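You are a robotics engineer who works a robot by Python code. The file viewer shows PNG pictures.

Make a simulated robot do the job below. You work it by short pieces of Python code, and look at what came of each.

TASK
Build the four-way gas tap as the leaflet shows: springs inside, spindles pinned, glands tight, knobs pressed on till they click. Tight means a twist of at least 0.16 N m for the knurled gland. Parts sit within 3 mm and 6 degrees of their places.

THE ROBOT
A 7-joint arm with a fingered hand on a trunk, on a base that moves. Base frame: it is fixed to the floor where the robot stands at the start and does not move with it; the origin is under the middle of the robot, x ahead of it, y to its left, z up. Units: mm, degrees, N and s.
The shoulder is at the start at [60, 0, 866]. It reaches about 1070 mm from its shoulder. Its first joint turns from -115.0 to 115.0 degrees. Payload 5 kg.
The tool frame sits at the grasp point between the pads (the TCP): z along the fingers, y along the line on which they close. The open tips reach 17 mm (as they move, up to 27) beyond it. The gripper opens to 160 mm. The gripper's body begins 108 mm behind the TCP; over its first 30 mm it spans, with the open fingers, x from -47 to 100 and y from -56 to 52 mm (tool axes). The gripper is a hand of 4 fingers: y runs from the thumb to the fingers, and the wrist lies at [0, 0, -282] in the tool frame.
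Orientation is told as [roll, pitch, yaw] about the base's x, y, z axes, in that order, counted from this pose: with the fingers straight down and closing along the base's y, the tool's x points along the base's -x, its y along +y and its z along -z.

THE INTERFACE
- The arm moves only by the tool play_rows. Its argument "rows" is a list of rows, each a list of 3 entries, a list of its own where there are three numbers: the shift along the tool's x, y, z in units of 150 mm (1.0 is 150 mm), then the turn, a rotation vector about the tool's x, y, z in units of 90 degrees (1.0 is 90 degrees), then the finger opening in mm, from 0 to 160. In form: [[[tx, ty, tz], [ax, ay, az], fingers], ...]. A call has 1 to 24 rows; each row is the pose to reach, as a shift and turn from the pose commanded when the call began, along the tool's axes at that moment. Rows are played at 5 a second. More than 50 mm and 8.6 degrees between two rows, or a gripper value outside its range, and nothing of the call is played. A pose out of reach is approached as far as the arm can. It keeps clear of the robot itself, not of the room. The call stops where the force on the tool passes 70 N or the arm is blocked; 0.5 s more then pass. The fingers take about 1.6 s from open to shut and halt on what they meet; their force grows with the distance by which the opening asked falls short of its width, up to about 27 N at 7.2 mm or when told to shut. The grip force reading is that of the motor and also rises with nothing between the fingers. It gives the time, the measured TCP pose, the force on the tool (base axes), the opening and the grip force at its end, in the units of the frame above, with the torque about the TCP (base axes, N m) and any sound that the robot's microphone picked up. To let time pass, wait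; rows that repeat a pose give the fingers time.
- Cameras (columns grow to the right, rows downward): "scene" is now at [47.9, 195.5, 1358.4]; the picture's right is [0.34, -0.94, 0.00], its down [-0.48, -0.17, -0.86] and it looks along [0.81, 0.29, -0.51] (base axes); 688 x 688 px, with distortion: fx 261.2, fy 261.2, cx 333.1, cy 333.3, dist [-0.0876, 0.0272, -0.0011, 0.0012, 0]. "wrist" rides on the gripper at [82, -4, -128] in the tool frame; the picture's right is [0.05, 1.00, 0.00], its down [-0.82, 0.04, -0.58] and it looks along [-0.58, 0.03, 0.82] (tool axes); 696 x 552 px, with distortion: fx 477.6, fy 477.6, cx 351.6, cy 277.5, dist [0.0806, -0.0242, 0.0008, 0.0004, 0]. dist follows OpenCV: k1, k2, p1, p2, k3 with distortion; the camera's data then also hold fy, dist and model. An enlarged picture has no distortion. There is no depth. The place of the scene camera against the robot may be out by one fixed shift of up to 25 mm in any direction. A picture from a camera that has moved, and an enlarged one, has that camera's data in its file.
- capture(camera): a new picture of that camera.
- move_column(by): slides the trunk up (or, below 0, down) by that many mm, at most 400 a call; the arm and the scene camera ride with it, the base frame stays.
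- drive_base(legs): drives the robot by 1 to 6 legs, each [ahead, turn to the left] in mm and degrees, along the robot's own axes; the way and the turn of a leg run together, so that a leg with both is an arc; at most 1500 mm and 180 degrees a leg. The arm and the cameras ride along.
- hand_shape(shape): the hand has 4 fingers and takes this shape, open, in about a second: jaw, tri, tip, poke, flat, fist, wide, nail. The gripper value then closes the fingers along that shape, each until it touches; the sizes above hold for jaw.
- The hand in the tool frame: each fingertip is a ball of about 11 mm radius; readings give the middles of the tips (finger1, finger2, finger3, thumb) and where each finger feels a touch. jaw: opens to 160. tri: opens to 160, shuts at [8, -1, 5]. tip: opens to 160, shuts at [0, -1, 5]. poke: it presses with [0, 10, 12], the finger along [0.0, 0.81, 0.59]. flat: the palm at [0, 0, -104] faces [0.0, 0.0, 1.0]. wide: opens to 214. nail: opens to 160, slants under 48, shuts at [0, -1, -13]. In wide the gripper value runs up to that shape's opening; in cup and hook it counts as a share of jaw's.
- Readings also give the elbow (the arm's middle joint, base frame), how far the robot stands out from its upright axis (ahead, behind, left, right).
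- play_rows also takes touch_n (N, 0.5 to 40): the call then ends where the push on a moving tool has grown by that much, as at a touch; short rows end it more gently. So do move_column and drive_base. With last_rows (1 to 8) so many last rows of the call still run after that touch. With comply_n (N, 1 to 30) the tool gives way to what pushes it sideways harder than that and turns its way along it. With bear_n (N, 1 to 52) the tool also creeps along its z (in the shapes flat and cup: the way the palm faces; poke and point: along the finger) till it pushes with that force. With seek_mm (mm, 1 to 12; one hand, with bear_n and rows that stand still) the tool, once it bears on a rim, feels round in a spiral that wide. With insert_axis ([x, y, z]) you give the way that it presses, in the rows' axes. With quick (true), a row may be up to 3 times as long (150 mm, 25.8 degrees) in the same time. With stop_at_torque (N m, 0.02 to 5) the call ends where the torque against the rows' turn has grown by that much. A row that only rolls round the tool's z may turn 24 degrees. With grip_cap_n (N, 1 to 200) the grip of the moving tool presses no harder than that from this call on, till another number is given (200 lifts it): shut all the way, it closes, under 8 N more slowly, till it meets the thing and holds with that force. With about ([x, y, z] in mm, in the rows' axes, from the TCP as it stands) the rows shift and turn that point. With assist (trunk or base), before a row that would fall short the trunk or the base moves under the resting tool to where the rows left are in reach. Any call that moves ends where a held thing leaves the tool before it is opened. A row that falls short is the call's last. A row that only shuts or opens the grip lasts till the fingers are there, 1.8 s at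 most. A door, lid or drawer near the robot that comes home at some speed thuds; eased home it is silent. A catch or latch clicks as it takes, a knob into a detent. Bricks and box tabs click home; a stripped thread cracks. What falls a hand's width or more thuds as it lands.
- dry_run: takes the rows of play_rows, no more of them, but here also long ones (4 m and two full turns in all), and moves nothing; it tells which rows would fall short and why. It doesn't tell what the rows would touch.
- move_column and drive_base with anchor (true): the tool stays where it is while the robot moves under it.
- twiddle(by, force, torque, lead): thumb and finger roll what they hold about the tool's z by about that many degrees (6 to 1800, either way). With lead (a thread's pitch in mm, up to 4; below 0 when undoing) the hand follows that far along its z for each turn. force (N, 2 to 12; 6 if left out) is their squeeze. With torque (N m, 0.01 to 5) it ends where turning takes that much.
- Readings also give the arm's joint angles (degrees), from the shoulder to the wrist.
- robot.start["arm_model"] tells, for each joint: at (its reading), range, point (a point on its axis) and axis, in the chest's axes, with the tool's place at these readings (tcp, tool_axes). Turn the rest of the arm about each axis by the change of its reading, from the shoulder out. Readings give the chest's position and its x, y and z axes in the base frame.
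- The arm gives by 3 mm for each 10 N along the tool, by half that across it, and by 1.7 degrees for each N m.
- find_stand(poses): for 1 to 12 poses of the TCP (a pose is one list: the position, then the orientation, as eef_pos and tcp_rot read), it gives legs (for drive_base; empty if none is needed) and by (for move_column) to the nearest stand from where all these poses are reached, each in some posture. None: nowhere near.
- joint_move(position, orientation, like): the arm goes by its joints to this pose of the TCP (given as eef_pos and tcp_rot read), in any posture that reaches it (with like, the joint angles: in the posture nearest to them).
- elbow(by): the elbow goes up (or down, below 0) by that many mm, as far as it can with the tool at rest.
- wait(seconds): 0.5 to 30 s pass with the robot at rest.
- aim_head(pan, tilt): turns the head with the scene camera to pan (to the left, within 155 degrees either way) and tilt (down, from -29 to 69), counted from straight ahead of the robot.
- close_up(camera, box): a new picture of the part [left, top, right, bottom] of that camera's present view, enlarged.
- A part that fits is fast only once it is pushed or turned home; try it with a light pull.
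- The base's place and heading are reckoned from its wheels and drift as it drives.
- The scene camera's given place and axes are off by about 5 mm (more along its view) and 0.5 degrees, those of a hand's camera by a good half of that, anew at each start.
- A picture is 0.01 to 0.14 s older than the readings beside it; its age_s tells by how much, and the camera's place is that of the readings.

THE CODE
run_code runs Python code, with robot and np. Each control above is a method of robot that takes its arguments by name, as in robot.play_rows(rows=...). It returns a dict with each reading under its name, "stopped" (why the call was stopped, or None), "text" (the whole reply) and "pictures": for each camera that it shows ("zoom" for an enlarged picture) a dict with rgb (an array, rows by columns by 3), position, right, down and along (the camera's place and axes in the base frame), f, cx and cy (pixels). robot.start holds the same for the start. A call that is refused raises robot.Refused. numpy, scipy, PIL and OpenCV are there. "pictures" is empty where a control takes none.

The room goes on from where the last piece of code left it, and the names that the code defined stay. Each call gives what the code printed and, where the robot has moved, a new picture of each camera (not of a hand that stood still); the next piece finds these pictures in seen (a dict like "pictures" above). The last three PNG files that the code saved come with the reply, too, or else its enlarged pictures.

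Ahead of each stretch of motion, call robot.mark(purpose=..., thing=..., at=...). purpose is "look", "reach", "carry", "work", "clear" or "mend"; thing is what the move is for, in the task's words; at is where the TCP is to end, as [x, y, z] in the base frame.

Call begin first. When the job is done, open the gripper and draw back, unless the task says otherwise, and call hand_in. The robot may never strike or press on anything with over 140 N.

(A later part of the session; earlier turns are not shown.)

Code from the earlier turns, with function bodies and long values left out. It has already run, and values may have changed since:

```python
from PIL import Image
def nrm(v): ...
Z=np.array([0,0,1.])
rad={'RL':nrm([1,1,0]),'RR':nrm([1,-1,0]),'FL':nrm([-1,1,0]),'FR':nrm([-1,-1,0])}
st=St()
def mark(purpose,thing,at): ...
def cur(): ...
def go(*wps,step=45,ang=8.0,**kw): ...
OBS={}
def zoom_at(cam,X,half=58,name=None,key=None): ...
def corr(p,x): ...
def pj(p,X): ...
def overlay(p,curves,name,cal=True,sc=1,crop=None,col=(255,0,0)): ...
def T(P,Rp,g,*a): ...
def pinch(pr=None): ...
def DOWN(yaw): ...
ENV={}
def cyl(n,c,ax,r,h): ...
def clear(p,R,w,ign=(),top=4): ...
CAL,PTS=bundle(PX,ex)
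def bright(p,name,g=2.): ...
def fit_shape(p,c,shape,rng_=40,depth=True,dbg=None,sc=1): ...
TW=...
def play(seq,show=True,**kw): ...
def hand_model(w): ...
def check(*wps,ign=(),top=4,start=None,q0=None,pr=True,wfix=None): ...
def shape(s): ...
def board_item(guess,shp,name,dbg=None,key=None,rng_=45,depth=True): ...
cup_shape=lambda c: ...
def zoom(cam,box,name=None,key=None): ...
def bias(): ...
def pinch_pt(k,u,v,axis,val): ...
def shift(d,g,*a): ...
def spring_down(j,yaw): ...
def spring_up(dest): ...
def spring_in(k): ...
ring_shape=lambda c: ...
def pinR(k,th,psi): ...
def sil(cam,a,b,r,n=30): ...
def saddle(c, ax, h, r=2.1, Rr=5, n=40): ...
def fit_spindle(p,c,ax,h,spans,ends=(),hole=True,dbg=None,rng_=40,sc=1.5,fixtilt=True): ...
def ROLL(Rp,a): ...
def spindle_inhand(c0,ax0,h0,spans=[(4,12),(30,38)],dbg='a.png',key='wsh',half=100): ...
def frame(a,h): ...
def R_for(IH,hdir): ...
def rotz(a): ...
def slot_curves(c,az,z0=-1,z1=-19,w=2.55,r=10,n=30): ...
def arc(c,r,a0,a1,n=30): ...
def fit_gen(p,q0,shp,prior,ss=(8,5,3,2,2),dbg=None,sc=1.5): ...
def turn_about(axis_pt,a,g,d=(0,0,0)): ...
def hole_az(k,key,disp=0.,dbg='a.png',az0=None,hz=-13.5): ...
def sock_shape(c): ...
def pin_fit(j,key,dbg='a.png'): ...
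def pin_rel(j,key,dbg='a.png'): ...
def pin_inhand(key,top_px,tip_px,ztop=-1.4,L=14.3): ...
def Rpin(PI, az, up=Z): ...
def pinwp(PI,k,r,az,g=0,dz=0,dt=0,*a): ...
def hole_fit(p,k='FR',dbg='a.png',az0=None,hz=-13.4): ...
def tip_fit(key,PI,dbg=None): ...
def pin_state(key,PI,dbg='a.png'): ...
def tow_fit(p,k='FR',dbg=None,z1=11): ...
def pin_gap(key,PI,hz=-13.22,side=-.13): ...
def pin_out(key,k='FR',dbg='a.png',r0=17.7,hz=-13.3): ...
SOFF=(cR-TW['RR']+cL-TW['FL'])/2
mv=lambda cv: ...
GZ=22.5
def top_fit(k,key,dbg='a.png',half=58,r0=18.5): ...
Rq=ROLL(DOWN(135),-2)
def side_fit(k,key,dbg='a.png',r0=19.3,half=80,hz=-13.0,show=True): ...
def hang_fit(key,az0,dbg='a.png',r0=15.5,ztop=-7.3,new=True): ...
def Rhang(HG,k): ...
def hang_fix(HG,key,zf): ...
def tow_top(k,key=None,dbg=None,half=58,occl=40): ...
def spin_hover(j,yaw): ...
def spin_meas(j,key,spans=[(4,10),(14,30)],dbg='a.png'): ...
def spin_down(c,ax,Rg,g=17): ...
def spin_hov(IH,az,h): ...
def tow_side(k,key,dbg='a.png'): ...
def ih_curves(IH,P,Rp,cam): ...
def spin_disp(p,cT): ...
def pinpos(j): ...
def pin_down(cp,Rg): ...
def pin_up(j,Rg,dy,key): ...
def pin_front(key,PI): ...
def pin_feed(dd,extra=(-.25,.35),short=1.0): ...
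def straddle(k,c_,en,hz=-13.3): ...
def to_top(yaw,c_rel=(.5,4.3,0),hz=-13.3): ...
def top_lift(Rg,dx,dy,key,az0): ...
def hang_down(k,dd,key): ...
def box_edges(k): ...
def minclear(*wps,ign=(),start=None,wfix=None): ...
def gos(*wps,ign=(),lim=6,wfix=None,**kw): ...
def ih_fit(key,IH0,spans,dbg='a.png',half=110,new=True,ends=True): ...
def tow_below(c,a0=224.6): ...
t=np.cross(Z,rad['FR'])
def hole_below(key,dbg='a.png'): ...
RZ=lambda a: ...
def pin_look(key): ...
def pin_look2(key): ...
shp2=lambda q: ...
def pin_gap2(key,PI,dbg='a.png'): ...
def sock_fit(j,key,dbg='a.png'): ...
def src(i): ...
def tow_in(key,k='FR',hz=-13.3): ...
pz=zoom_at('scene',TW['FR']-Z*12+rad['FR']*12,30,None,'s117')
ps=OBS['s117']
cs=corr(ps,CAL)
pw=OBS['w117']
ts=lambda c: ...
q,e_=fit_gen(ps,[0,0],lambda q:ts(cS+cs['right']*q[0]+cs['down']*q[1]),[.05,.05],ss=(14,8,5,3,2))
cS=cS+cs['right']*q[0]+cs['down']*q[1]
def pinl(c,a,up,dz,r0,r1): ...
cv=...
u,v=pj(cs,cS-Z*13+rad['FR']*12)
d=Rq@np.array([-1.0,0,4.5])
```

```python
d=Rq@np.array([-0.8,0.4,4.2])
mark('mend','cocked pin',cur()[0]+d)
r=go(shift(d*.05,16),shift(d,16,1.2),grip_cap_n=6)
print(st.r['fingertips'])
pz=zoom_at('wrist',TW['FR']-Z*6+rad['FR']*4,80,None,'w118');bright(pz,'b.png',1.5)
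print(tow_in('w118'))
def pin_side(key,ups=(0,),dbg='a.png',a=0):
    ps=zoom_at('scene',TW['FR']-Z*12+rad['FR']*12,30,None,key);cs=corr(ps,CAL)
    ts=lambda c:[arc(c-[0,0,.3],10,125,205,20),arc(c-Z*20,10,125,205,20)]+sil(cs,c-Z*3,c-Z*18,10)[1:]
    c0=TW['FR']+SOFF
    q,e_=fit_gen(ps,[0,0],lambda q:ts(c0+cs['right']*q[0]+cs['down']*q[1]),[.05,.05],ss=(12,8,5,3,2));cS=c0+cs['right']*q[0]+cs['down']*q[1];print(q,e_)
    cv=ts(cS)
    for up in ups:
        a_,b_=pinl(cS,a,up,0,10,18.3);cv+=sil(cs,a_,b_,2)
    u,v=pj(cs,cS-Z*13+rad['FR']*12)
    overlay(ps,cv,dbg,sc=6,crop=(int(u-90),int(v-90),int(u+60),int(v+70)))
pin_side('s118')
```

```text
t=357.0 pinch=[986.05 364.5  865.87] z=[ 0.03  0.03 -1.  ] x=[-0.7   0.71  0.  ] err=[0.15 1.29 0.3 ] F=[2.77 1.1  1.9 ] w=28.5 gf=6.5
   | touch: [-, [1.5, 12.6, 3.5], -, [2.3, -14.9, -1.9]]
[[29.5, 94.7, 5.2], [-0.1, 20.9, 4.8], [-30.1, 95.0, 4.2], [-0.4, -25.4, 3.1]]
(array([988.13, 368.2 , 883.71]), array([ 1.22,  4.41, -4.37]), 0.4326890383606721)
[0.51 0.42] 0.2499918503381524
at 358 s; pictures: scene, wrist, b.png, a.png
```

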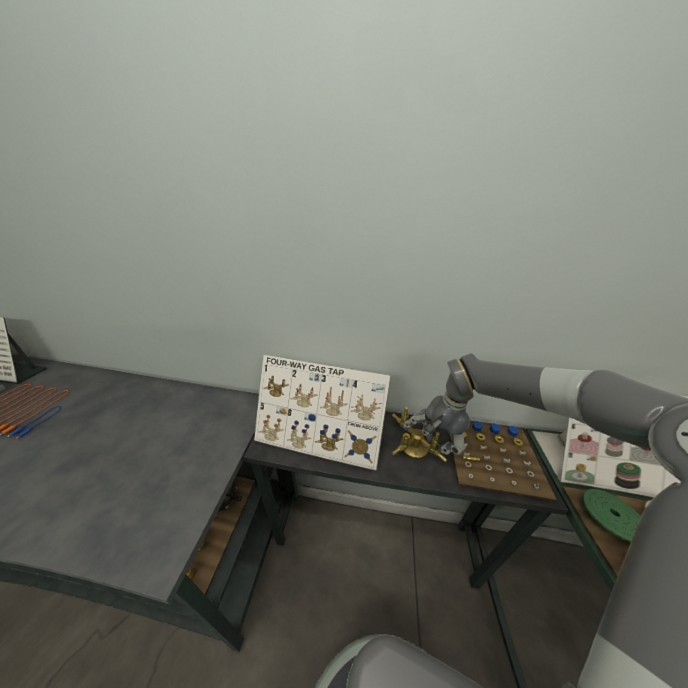

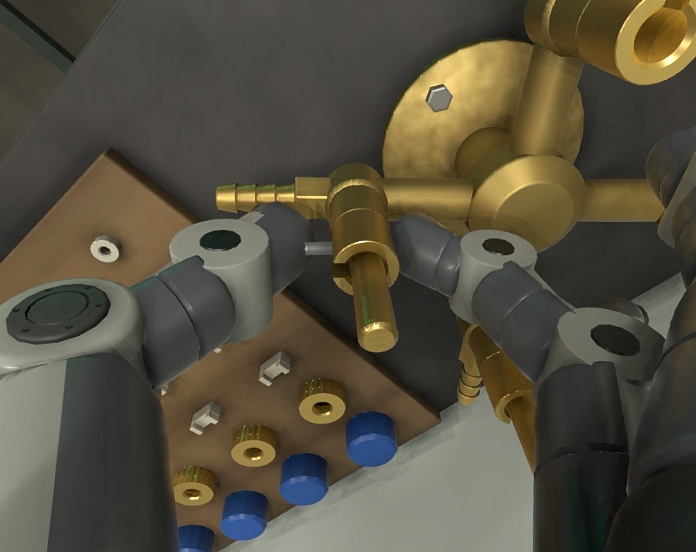

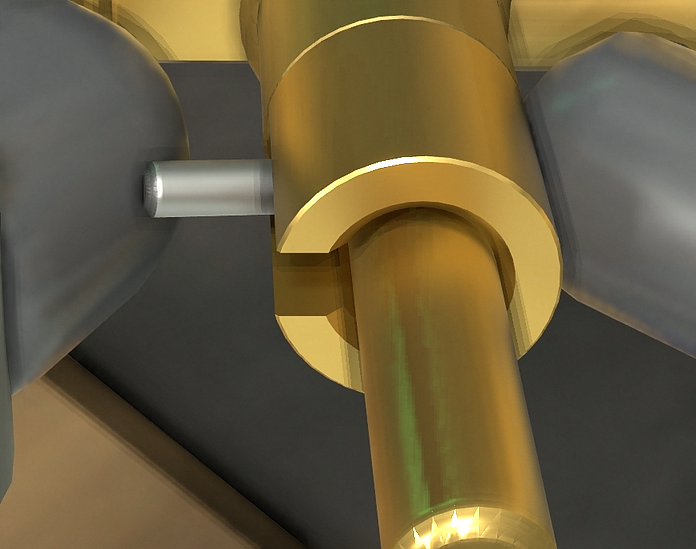

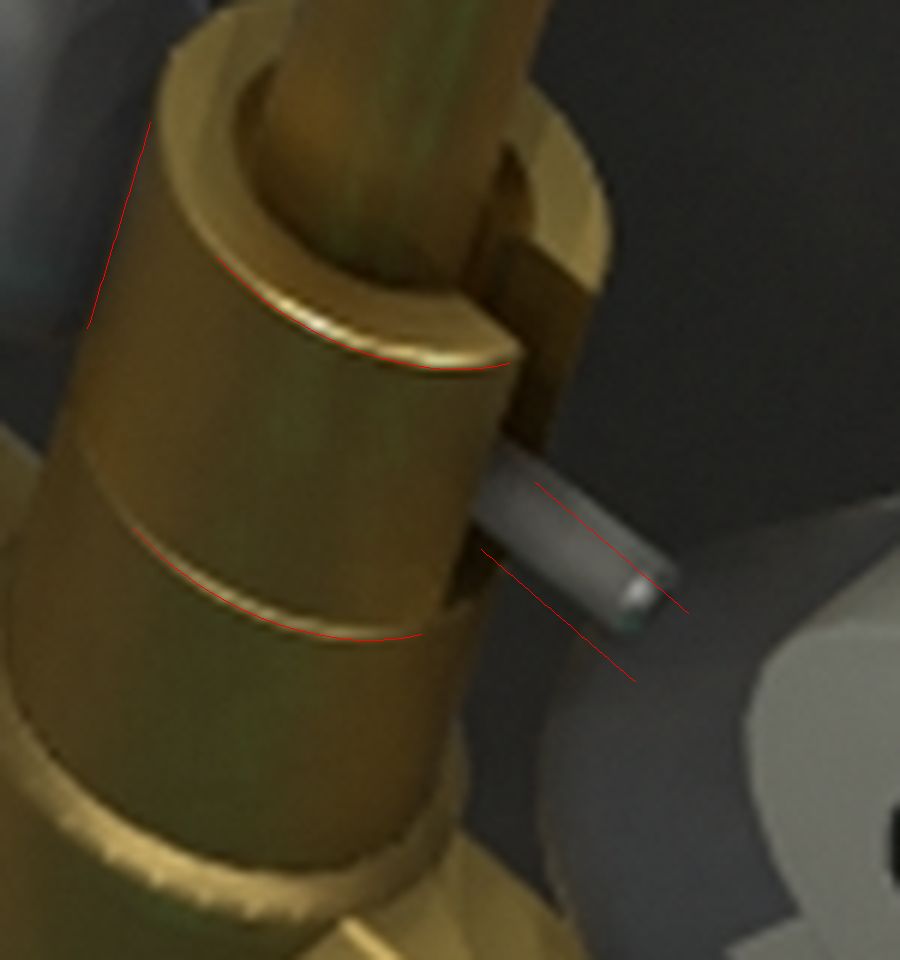

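```python
def pin_two(kw,ks,r0=19.5,new=True):
    if new:
        zoom_at('wrist',TW['FR']-Z*6+rad['FR']*4,80,None,kw);zoom_at('scene',TW['FR']-Z*12+rad['FR']*12,30,None,ks)
    pw=OBS[kw];cw=corr(pw,CAL);cW,tin,_=tow_in(kw);ps=OBS[ks];cs=corr(ps,CAL)
    ts=lambda c:[arc(c-[0,0,.3],10,150,205,20),arc(c-Z*20,10,150,205,20),arc(c-Z*.3,10,-100,-50,14),arc(c-Z*.3,10,70,110,14)]+sil(cs,c-Z*3,c-Z*28,10)[1:]
    c0=TW['FR']+SOFF
    q,e_=fit_gen(ps,[0,0],lambda q:ts(c0+cs['right']*q[0]+cs['down']*q[1]),[.05,.05],ss=(10,8,5,3,2));cS=c0+cs['right']*q[0]+cs['down']*q[1]
    # each view: offset and slope of the pin's line across the ray
    rows=[];rhs=[];ov=[]
    for p,cam,c,ss in((pw,cw,cW,(14,8,5,3,2)),(ps,cs,cS,(8,6,4,3,2))):
        m=c+Z*-13.3+rad['FR']*14;vd=nrm(m-cam['position']);n=nrm(np.cross(rad['FR'],vd))
        shp=lambda q:sil(cam,m+n*(q[0]-q[1]/57.3*3)-rad['FR']*3,m+n*(q[0]+q[1]/57.3*(r0-15.7))+rad['FR']*(r0-15.7),2,16)
        qq,e2=min((fit_gen(p,[o,0],shp,[.02,.02],ss=ss) for o in(-1.5,0,1.5)),key=lambda a:a[1]);print('offset, slope',qq,round(e2,2),'n.t n.z',round(n@t,2),round(n[2],2))
        rows.append([n@t,n[2]]);rhs.append(qq);ov.append(shp(qq))
    sol=np.linalg.solve(np.array(rows),np.array(rhs));print('at r=14: side, up',sol[:,0],'| direction side, up',sol[:,1],'| hole in pinch frame',tin)
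    overlay(pw,ov[0],'b.png',sc=1.3);u,v=pj(cs,cS-Z*13+rad['FR']*12);overlay(ps,ts(cS)+ov[1],'a.png',sc=6,crop=(int(u-90),int(v-100),int(u+60),int(v+60)))
    return sol
sol=pin_two('w118','s118',new=False)
sol=pin_two('w115','s117',r0=18,new=False)
sol=pin_two('w118','s118',new=False)
```

```text
offset, slope [-1.16  2.91] 0.47 n.t n.z 0.85 0.52
offset, slope [1.11 3.14] 0.02 n.t n.z 0.79 0.62
at r=14: side, up [-11.09  15.86] | direction side, up [1.36 3.35] | hole in pinch frame [ 1.22  4.41 -4.37]
offset, slope [-2.23  1.84] 0.41 n.t n.z 0.86 0.52
offset, slope [1.66 5.34] 0.11 n.t n.z 0.79 0.62
at r=14: side, up [-17.76  25.21] | direction side, up [-12.79  24.85] | hole in pinch frame [ 0.57  4.62 -0.7 ]
offset, slope [-1.16  2.91] 0.47 n.t n.z 0.85 0.52
offset, slope [1.11 3.14] 0.02 n.t n.z 0.79 0.62
at r=14: side, up [-11.09  15.86] | direction side, up [1.36 3.35] | hole in pinch frame [ 1.22  4.41 -4.37]
at 358 s; pictures: b.png, a.png
```

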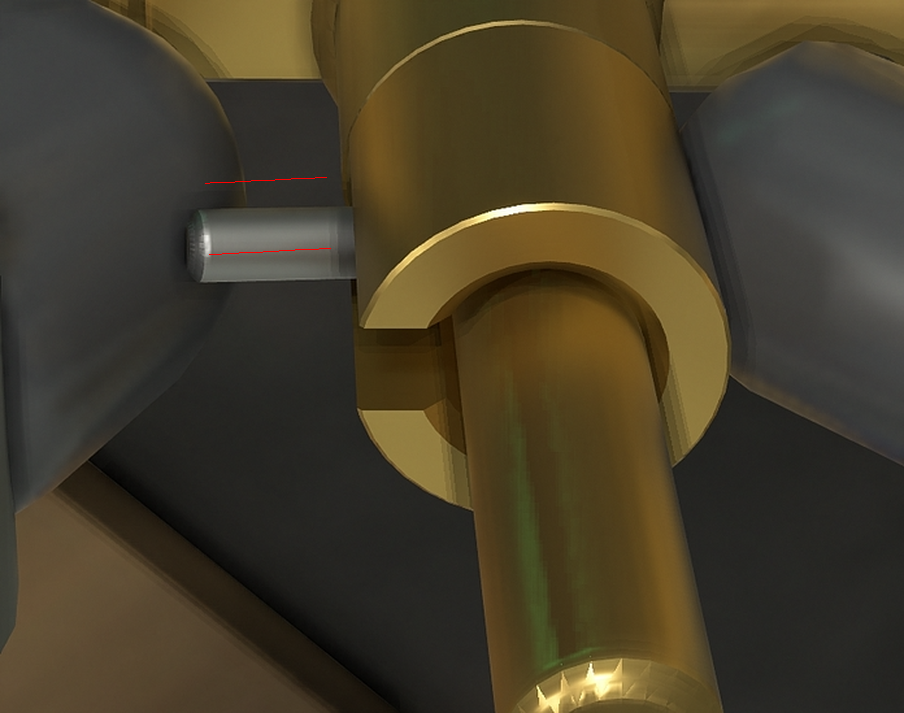

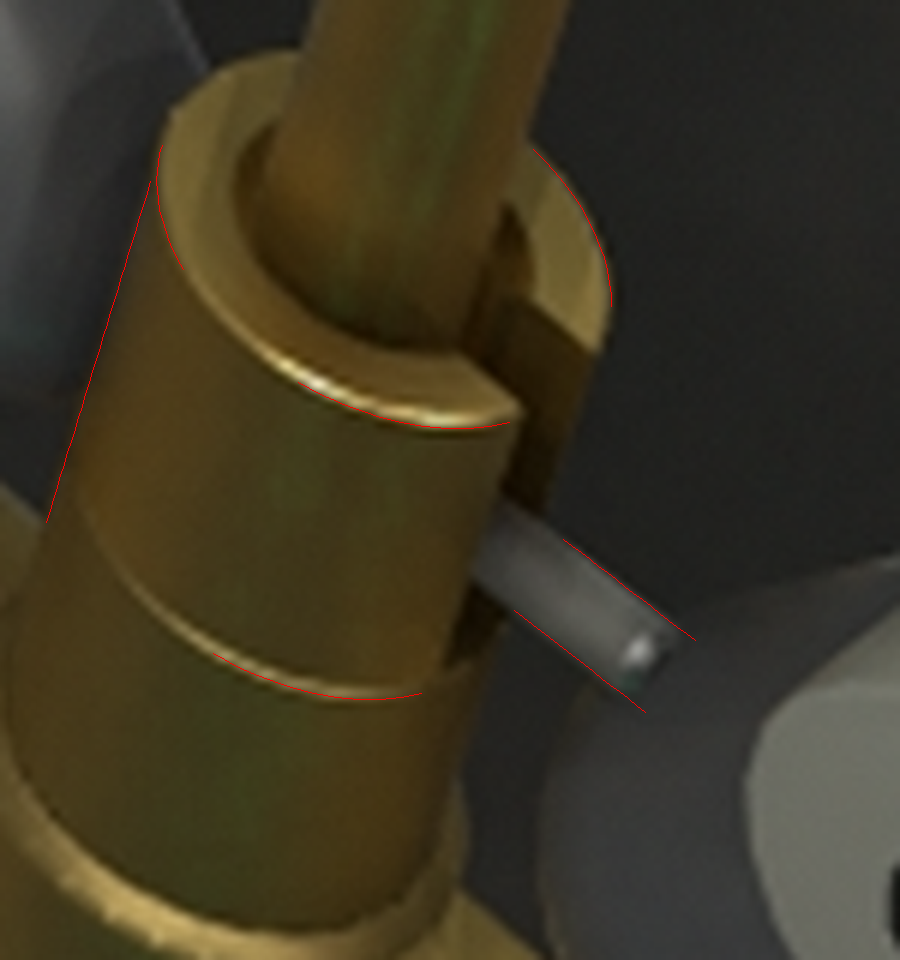

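```python
tiles=[]
zoom_at('wrist',TW['FR']-Z*12+rad['FR']*14,58,None,'w119')
for k in ('w38','w64','w113','w115','w118','w119'):
    p=OBS[k];cam=corr(p,CAL)
    try: c,_,_=tow_in(k)
    except: c=TW['FR']
    if k=='w119': c=tow_in('w118')[0]
    m=c-Z*13.3+rad['FR']*15;u,v=pj(cam,m);s=cam['f']/np.linalg.norm(m-cam['position'])
    tiles.append(np.array(Image.fromarray(np.clip(p['rgb']*1.3,0,255).astype(np.uint8)).crop((int(u-7*s),int(v-4.5*s),int(u+7*s),int(v+4.5*s))).resize((700,450),Image.LANCZOS)))
Image.fromarray(np.vstack([np.hstack(tiles[i:i+2]) for i in(0,2,4)])).save('a.png')
```

```text
at 361 s; pictures: a.png
```

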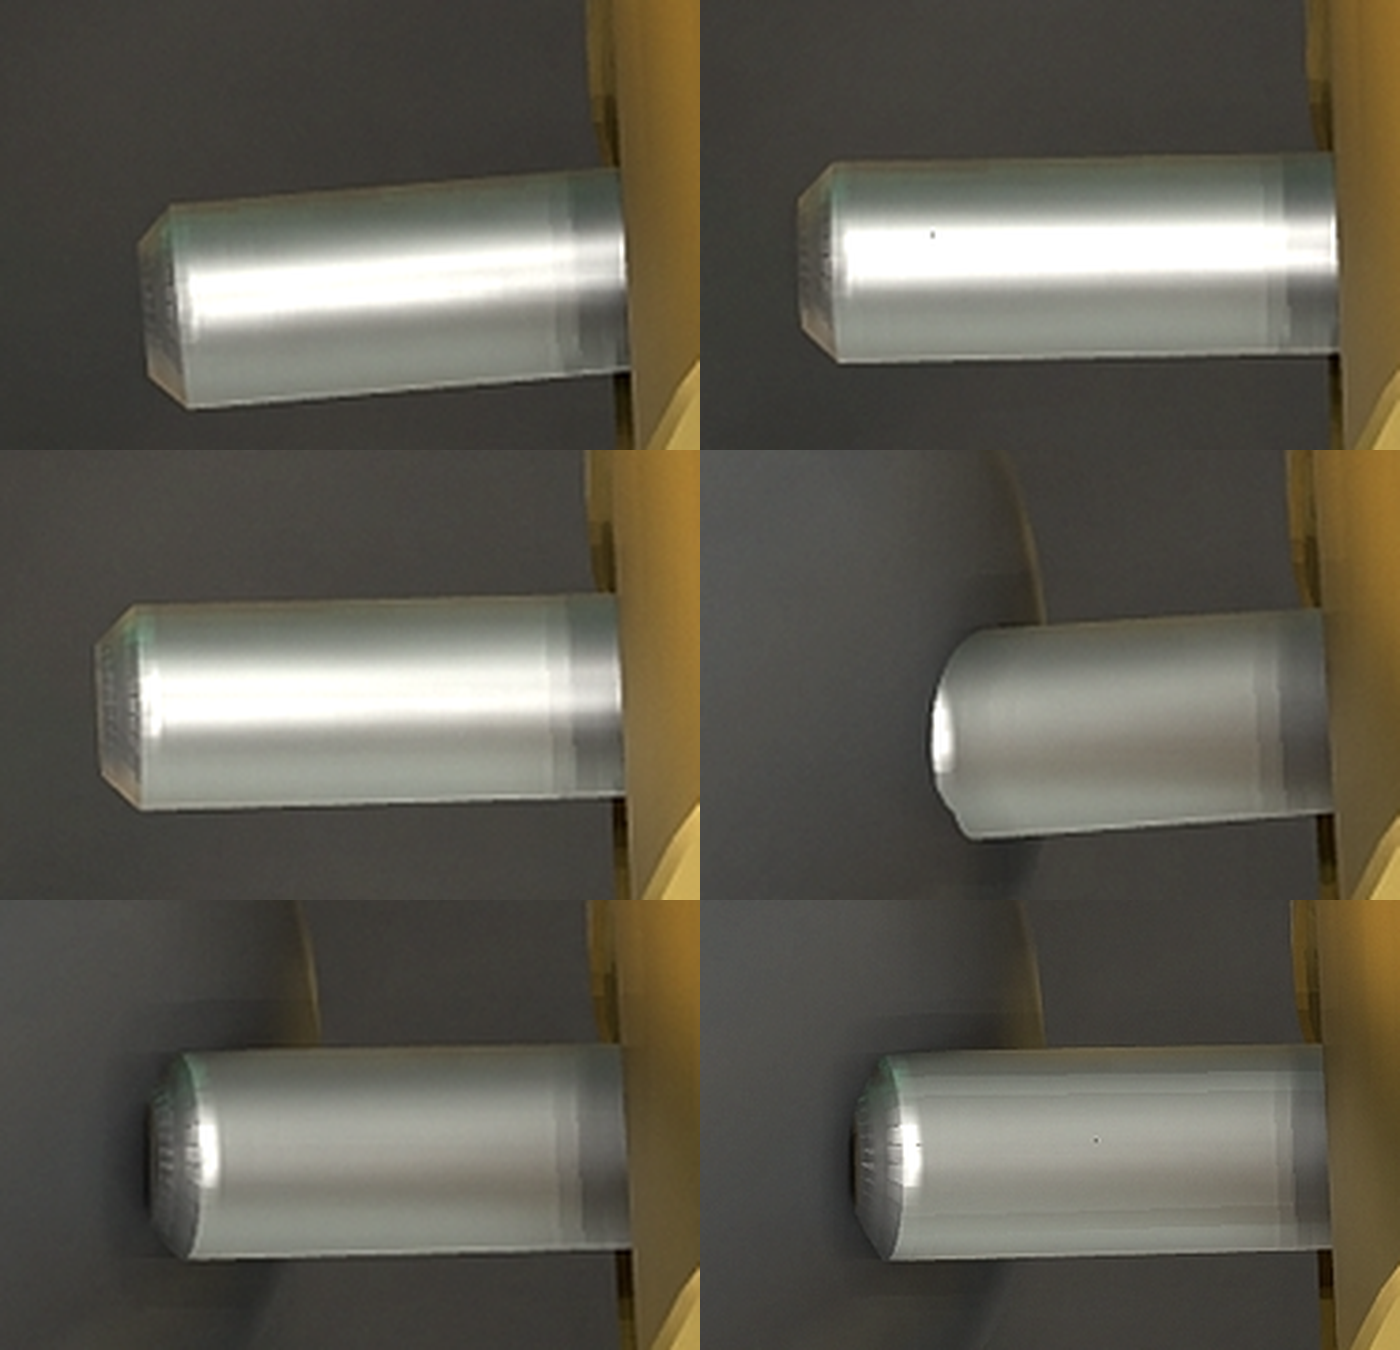

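```python
d=Rq@np.array([-1.1,0.0,2.3])
r=go(shift(d,16,1.0))
def pin_tile(key,name='a.png',k='FR'):
    zoom_at('wrist',TW[k]-Z*6+rad[k]*4,80,None,key);c,tin,_=tow_in(key,k);print('hole in pinch frame',tin)
    p=zoom_at('wrist',TW[k]-Z*12+rad[k]*14,58,None,key+'z');cam=corr(p,CAL)
    m=c-Z*13.3+rad[k]*15;u,v=pj(cam,m);s=cam['f']/np.linalg.norm(m-cam['position'])
    Image.fromarray(np.clip(p['rgb']*1.3,0,255).astype(np.uint8)).crop((int(u-7*s),int(v-4.5*s),int(u+7*s),int(v+4.5*s))).resize((700,450),Image.LANCZOS).save(name);return tin
tin=pin_tile('w120')
```

```text
t=363.5 pinch=[988.28 363.71 863.81] z=[ 0.03  0.03 -1.  ] x=[-0.7   0.71  0.  ] err=[1.55 1.24 0.54] F=[2.58 1.16 2.3 ] w=26.4 gf=6.4
   | touch: [-, [1.4, 12.6, 4.5], -, [2.8, -14.9, -4.6]]
hole in pinch frame [ 1.85  4.06 -6.41]
at 365 s; pictures: scene, wrist, a.png
```

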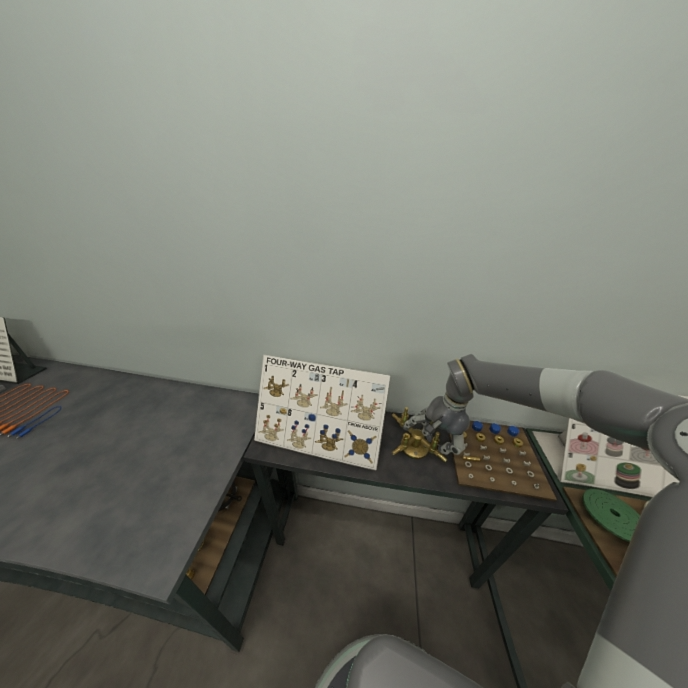

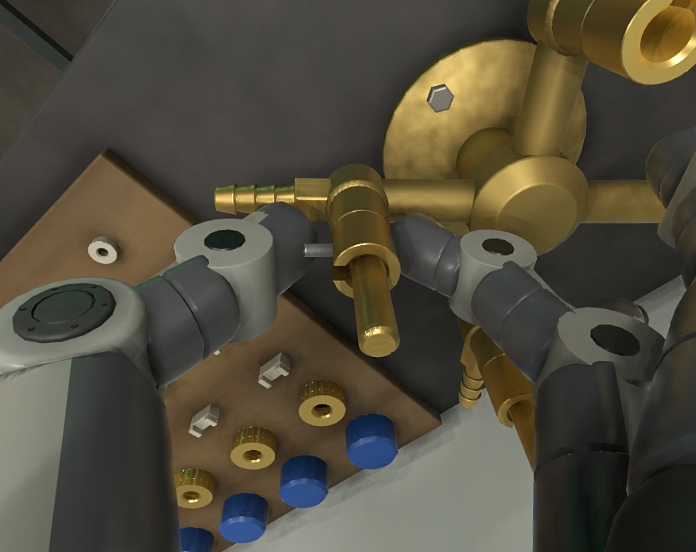

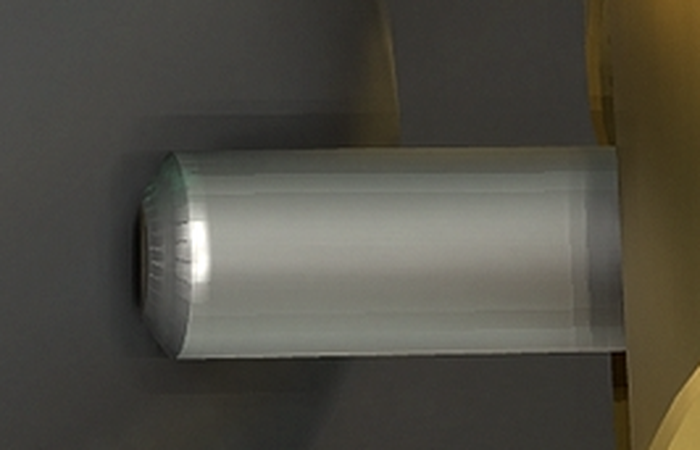

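```python
w=shift([0,0,0],16)
r=play([w],grip_cap_n=1.5)
d=Rq@np.array([1.7,-0.4,-7.2])
mark('mend','cocked pin',cur()[0]+d)
r=go(shift([0,0,0],38),shift(d,38,3))
tin=pin_tile('w121','b.png')
c_,x_,en=side_fit('FR','w122',half=80,hz=-13.3)
```

```text
t=367.3 pinch=[988.   363.4  863.59] z=[ 0.03  0.03 -1.  ] x=[-0.7   0.71  0.  ] err=[1.28 0.93 0.32] F=[1.54 1.5  0.9 ] w=24.1 gf=2.4
   | mean force: [1.51, 1.85, 1.45]
   | touch: [-, [0.4, 13.4, 4.9], -, [2.4, -16.4, -4.6]]
t=369.1 pinch=[987.9  363.94 871.03] z=[ 0.03  0.03 -1.  ] x=[-0.7   0.71  0.  ] err=[2.83 0.73 0.58] F=[-0.06 -0.82  0.8 ] w=37.8 gf=0.1
hole in pinch frame [1.35 5.47 0.54]
tower [ 2.56  2.05 -0.58] 0.45 pin r, az [19.73  3.96] 0.44 | end in pinch frame [ -0.15 -14.19  -0.26] tower axis in pinch frame [1.35 5.47 0.54]
at 369 s; pictures: scene, wrist, b.png, a.png
```

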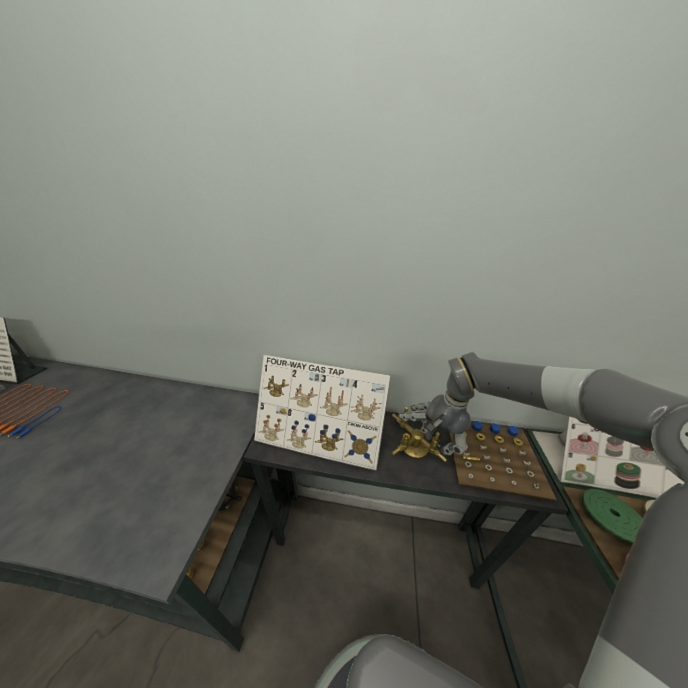

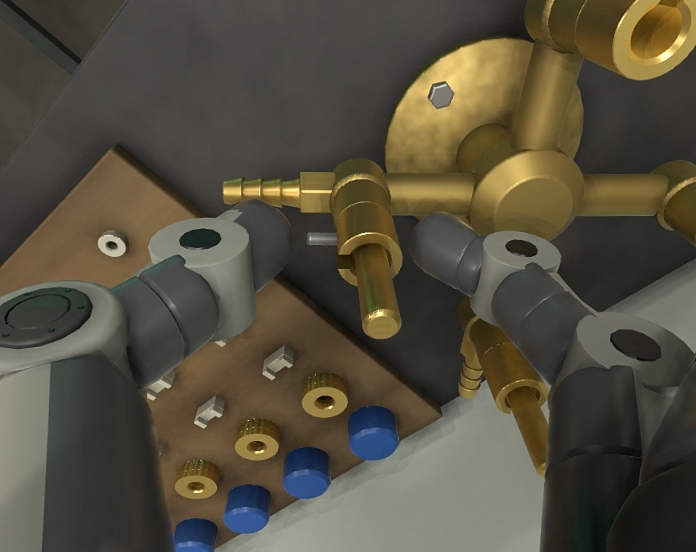

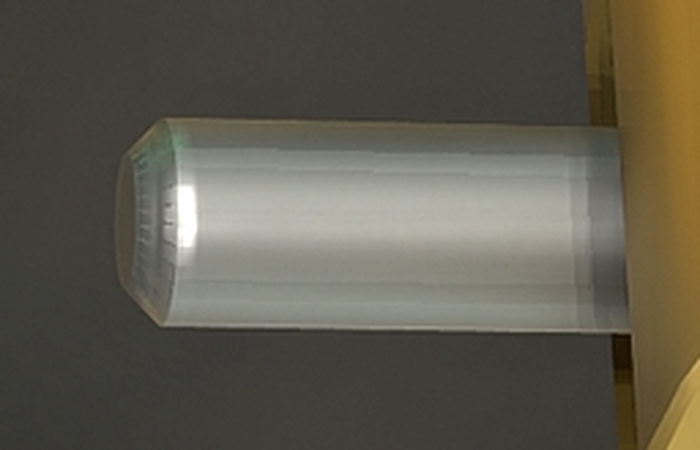

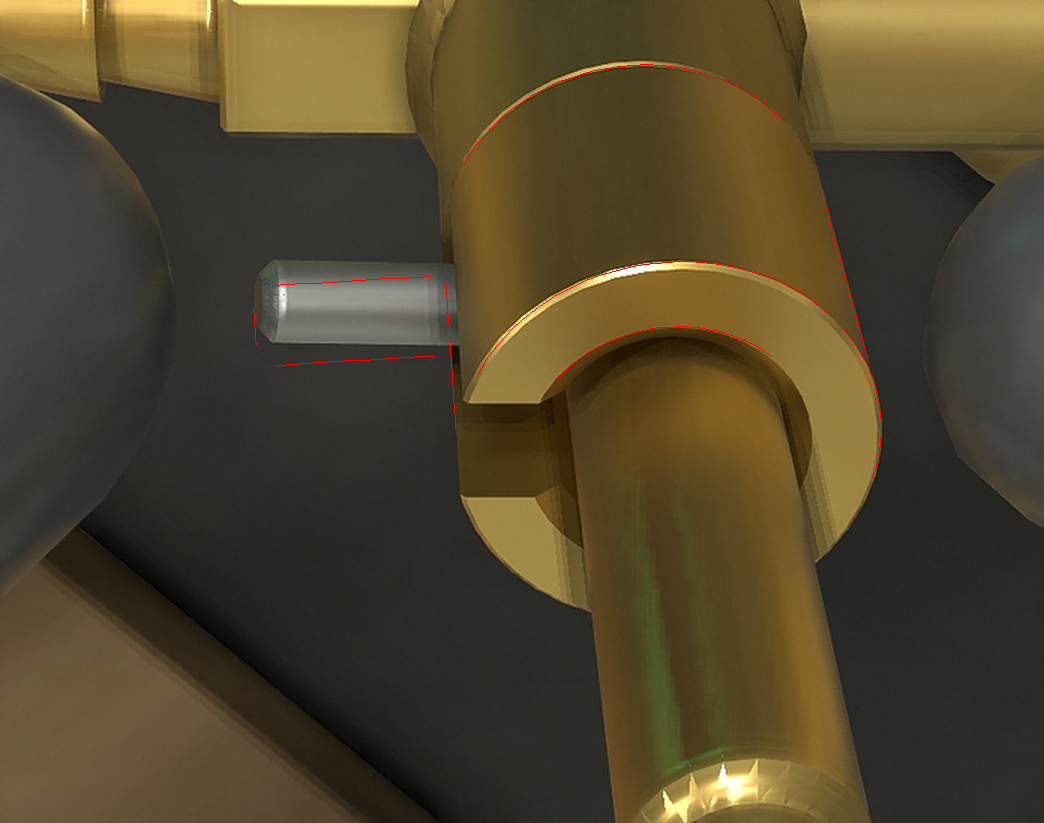

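```python
d=Rq@np.array([2.3,0,-2.0])
r=play([shift(d,38),shift(d,16)],grip_cap_n=6)
tin=pin_tile('w123','b.png')
d=Rq@np.array([-1.4,0,1.7])
r=go(shift(d,16,1.0))
tin=pin_tile('w124','a.png')
```

```text
t=374.4 pinch=[985.01 366.33 871.55] z=[ 0.03  0.03 -1.  ] x=[-0.7   0.71  0.  ] err=[ 1.62  1.54 -0.9 ] F=[-0.25  0.19 -0.5 ] w=25.6 gf=6.4
   | touch: [-, [-0.7, 14.2, 5.9], -, [-0.3, -14.9, 4.9]]
hole in pinch frame [-0.75  4.75  0.79]
t=376.6 pinch=[985.75 364.58 871.05] z=[ 0.03  0.03 -1.  ] x=[-0.7   0.71  0.  ] err=[1.34 0.73 0.29] F=[-2.06  0.14  1.7 ] w=25.6 gf=6.2
   | touch: [-, [-0.6, 14.4, 5.6], -, [0.4, -14.5, 3.5]]
hole in pinch frame [-0.64  4.89  1.36]
at 378 s; pictures: scene, wrist, b.png, a.png
```

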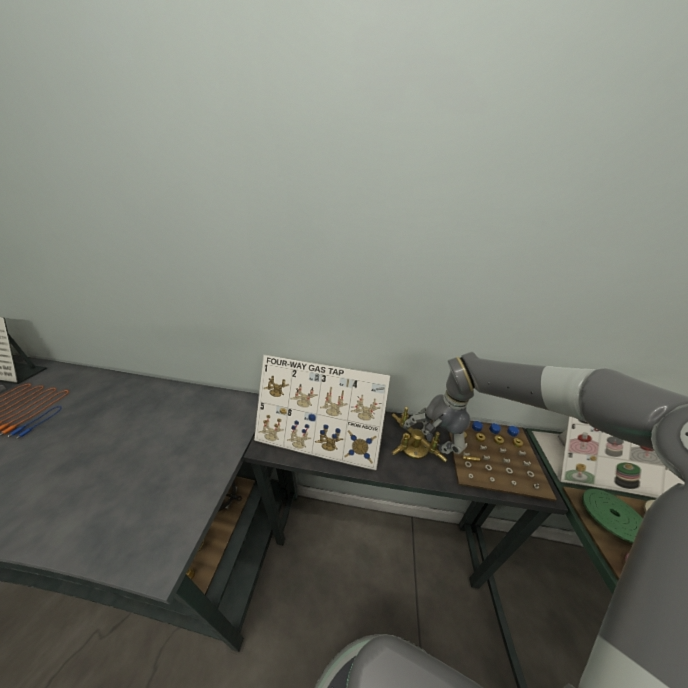

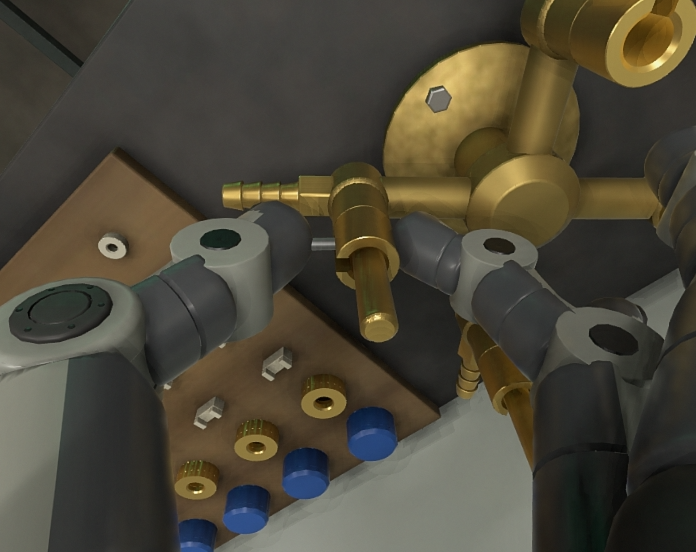

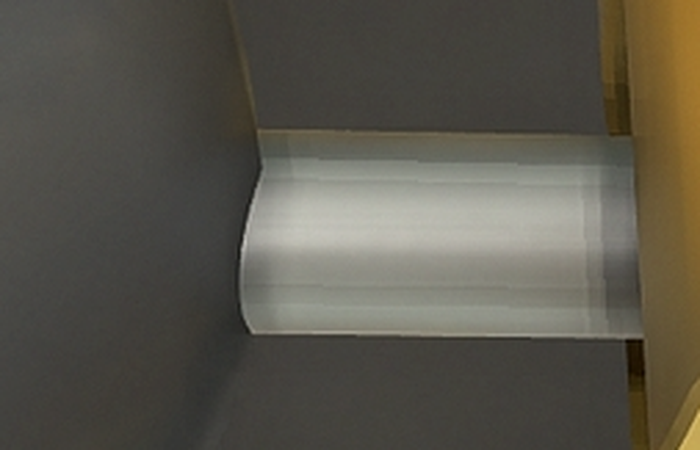

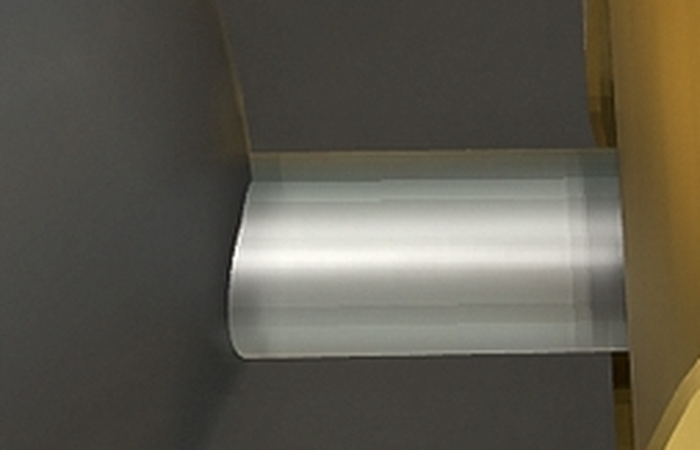

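```python
d=Rq@np.array([0,0,1.0])
mark('work','pin into the spindle',cur()[0]+d)
w=shift(d,16)
r=play([w,w,w,w],grip_cap_n=20)
print(r.get('heard'),st.r['fingertips'])
tin=pin_tile('w125','a.png')
```

```text
t=378.8 pinch=[987.46 366.65 870.65] z=[ 0.03  0.03 -1.  ] x=[-0.71  0.71  0.  ] err=[3.   2.78 0.9 ] F=[1.4 2.7 0.9] w=21.9 gf=20.2
   | mean force: [-0.09, 3.41, 1.12]
   | touch: [-, [0.1, 12.3, 5.8], -, [-0.3, -10.9, 4.8]]
   | heard: snap
snap [[29.5, 95.4, 4.3], [0.4, 20.2, 5.6], [-30.1, 95.0, 3.2], [0.0, -20.2, 3.0]]
hole in pinch frame [ 0.25  2.94 -1.33]
at 379 s; pictures: scene, wrist, a.png
```

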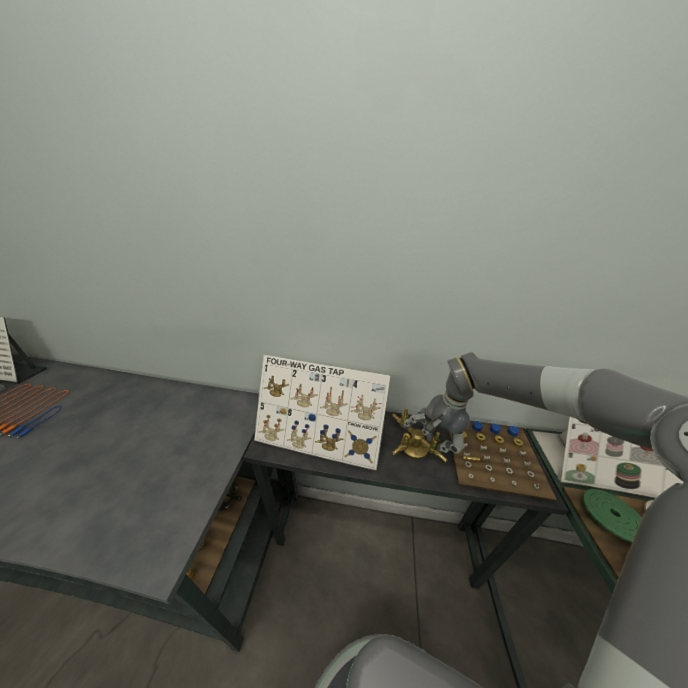

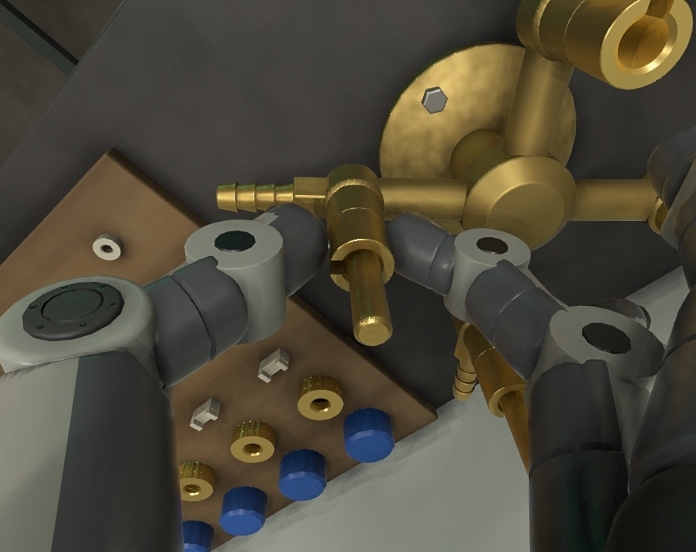

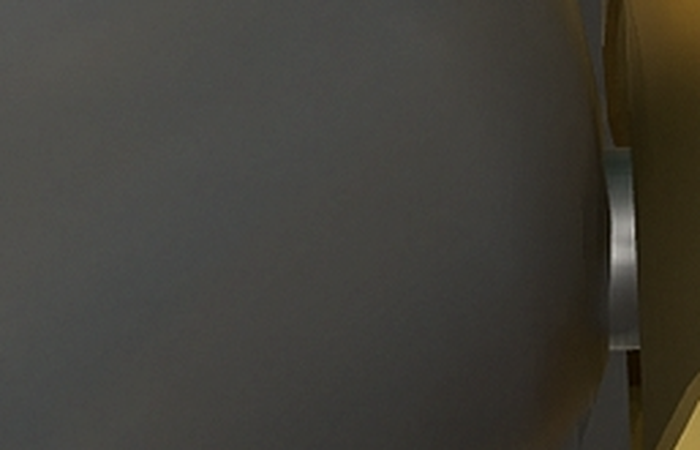

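```python
def scan_yaw(k,z,w,idle,ign=(),yaws=range(-105,226,10),roll=-2):
    out={};old=st.idle;st.idle=idle
    for y in yaws:
        p,R,_=T(TW[k]+Z*z,ROLL(DOWN(y),roll),w);out[y]=clear(p,R,w,ign,1)[0]
    st.idle=old;return out
A_=scan_yaw('FR',GZ,20,125,ign=('SFR','pinFR','towFR'),yaws=range(-15,226,5));A2=scan_yaw('FR',GZ,6.5,98,ign=('SFR','pinFR','towFR'),yaws=range(-15,226,5))
B_=scan_yaw('FL',GZ,19,125,ign=('towFL',),yaws=range(-105,136,5));B2=scan_yaw('FL',GZ,6.5,98,ign=('towFL',),yaws=range(-105,136,5));B3=scan_yaw('FL',GZ+33,6.5,98,ign=('towFL',),yaws=range(-105,136,5))
for y in range(-15,226,5): print(y,min(A_[y],A2[y]),'|',y-90,min(B_[y-90],B2[y-90],B3[y-90]))
```

```text
-15 (45.1, 'towbFR', 'fingernail') | -105 (33.6, 'SRL', 'thumb')
-10 (45.1, 'towbFR', 'fingernail') | -100 (32.5, 'SRL', 'thumb')
-5 (44.7, 'towFL', 'thumbnail') | -95 (32.2, 'SRL', 'thumb')
0 (44.5, 'towFL', 'thumbnail') | -90 (31.9, 'SRL', 'thumb')
5 (44.7, 'towFL', 'thumbnail') | -85 (32.2, 'SRL', 'thumb')
10 (45.1, 'towbFR', 'fingernail') | -80 (32.5, 'SRL', 'thumb')
15 (45.1, 'towbFR', 'fingernail') | -75 (33.6, 'SRL', 'thumb')
20 (45.1, 'towbFR', 'fingernail') | -70 (29.6, 'leaflet', 'thumb')
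25 (45.1, 'towbFR', 'fingernail') | -65 (25.3, 'leaflet', 'thumb')
30 (45.1, 'towbFR', 'fingernail') | -60 (21.4, 'leaflet', 'thumb')
35 (40.8, 'SRR', 'f1in') | -55 (16.9, 'leaflet', 'thumb')
40 (33.9, 'SRR', 'f1in') | -50 (12.4, 'leaflet', 'thumb')
45 (26.9, 'SRR', 'f1in') | -45 (8.5, 'leaflet', 'thumb')
50 (20.0, 'SRR', 'f1in') | -40 (5.3, 'leaflet', 'thumb')
55 (13.0, 'SRR', 'f1in') | -35 (2.7, 'leaflet', 'thumb')
60 (6.4, 'SRR', 'f1in') | -30 (1.4, 'leaflet', 'thumb')
65 (0.5, 'SRR', 'f1in') | -25 (0.5, 'SFR', 'f1in')
70 (-3.0, 'SRR', 'f1in') | -20 (-3.1, 'SFR', 'f1in')
75 (-3.1, 'SRR', 'f1in') | -15 (-3.2, 'SFR', 'f1in')
80 (0.9, 'SRR', 'f1in') | -10 (0.9, 'SFR', 'f1in')
85 (7.2, 'SRR', 'f1in') | -5 (7.0, 'leaflet', 'thumb')
90 (14.2, 'SRR', 'f3in') | 0 (10.7, 'leaflet', 'thumb')
95 (7.1, 'SRR', 'f3in') | 5 (7.1, 'SFR', 'f3in')
100 (0.9, 'SRR', 'f3in') | 10 (0.9, 'SFR', 'f3in')
105 (-3.2, 'SRR', 'f3in') | 15 (-3.2, 'SFR', 'f3in')
110 (-3.0, 'SRR', 'f3in') | 20 (-3.1, 'SFR', 'f3in')
115 (0.5, 'SRR', 'f3in') | 25 (-2.7, 'leaflet', 'cam')
120 (4.2, 'SRL', 'f1in') | 30 (-8.2, 'leaflet', 'cam')
125 (7.0, 'SRL', 'f1') | 35 (-9.3, 'leaflet', 'cam')
130 (11.5, 'SRL', 'f1') | 40 (-5.5, 'leaflet', 'cam')
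135 (19.2, 'SRL', 'f3') | 45 (0.3, 'leaflet', 'cam')
140 (11.4, 'SRL', 'f3') | 50 (6.4, 'leaflet', 'cam')
145 (7.0, 'SRL', 'f3') | 55 (7.0, 'SRR', 'f3')
150 (4.2, 'SRL', 'f3in') | 60 (4.2, 'SRR', 'f3in')
155 (4.8, 'SRL', 'f3in') | 65 (0.4, 'SRL', 'f1in')
160 (9.3, 'SRL', 'f3in') | 70 (-3.1, 'SRL', 'f1in')
165 (16.2, 'SRL', 'f3in') | 75 (-3.2, 'SRL', 'f1in')
170 (17.6, 'towFL', 'f1in') | 80 (0.9, 'SRL', 'f1in')
175 (19.9, 'towFL', 'f1in') | 85 (7.1, 'SRL', 'f1in')
180 (23.7, 'towFL', 'f1in') | 90 (14.1, 'SRL', 'f3in')
185 (19.9, 'towFL', 'f3in') | 95 (7.0, 'SRL', 'f3in')
190 (17.6, 'towFL', 'f3in') | 100 (0.8, 'SRL', 'f3in')
195 (16.7, 'towFL', 'f3in') | 105 (-3.3, 'SRL', 'f3in')
200 (16.8, 'towFL', 'f3in') | 110 (-3.1, 'SRL', 'f3in')
205 (18.0, 'towFL', 'f3in') | 115 (-4.8, 'leaflet', 'f1')
210 (20.7, 'towFL', 'f3in') | 120 (-11.2, 'leaflet', 'f1')
215 (24.8, 'towFL', 'f3in') | 125 (-13.0, 'leaflet', 'f1')
220 (29.9, 'towFL', 'f3in') | 130 (-13.2, 'leaflet', 'f1')
225 (35.8, 'towFL', 'f3in') | 135 (-13.8, 'leaflet', 'f1in')
at 379 s; pictures: none, as the robot has not moved
```

```python
cyl('pinFR',TW['FR']+Z*-13.3,rad['FR'],2,13.5)
st.idle=125
Rg=ROLL(DOWN(0),-2);P0,_=pinch(cur());b0=np.array([.8,.6,0])
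tg=TW['FR']+Z*GZ-Rg@np.array([0,.7,0])
ax_=np.r_[TW['FR'][:2],0]
wps=[T(P0,Rq,32),T(P0+Z*16,Rq,32),T(ax_+Z*915,ROLL(DOWN(131),-2),32),T(ax_+Z*926,ROLL(DOWN(112),-2),32),T(ax_+Z*926,ROLL(DOWN(50),-2),32),T(tg,Rg,20)]
q=check(*wps,ign=('pinFR',),top=7)
print(P0)
q=check(T(TW['FR']+Z*(GZ+35),Rg,0),T([985,410,945],DOWN(-45),0),T(TW['FL']+Z*55,DOWN(-90),0),T(TW['FL']+Z*GZ,DOWN(-90),0),start=wps[-1][:2],q0=q,ign=('SFR','pinFR'),wfix=6.5)
```

```text
clear [(2.0, 'towFR', 'fingertip', 0), (5.0, 'SFR', 'fingertip', 51), (9.3, 'armFR', 'fingernail', 0), (10.6, 'towRL', 'f3', 0), (11.2, 'nozFR', 'thumbnail', 0), (12.3, 'SRL', 'f1', 3), (12.5, 'towbFR', 'fingernail', 0)] of 51 | arm (137.8, 'wall') q [ 17.  33.  34.  96. -44.  69.  88.] margin 47 ikerr 0.0
[984.43 363.84 869.76]
clear [(8.2, 'towFL', 'fingernail', 40), (15.3, 'towFR', 'fingernail', 0), (36.8, 'SRL', 'thumb', 40), (44.6, 'towbFL', 'fingernail', 40)] of 40 | arm (133.5, 'wall') q [ -8.  30.  10.  94. -24.  68. 172.] margin 0 ikerr 0.1
at 379 s; pictures: none, as the robot has not moved
```

```python
Rg=ROLL(DOWN(8),-2);tg=TW['FR']+Z*GZ-Rg@np.array([0,.7,0])
wps[-1]=T(tg+Z*1.0,Rg,22);wps[-2]=T(ax_+Z*926,ROLL(DOWN(55),-2),32)
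mark('reach','spindle with its pin',tg)
r=gos(*wps,ign=('pinFR','towFR'),lim=4)
c_,x_,en=side_fit('FR','w126',half=80,hz=-13.3)
```

```text
t=384.8 pinch=[990.32 366.69 907.81] z=[ 0.   -0.03 -1.  ] x=[ 0.99  0.13 -0.  ] err=[ 2.12 -0.71 -0.27] F=[-0.35  0.53  0.4 ] w=21.6 gf=0.0
tower [ 1.16 -0.07 -1.17] 0.25 pin r, az [15.64  3.84] 0.76 | end in pinch frame [-12.54   8.95  38.03] tower axis in pinch frame [-0.8  -1.37 37.65]
at 385 s; pictures: scene, wrist, a.png
```

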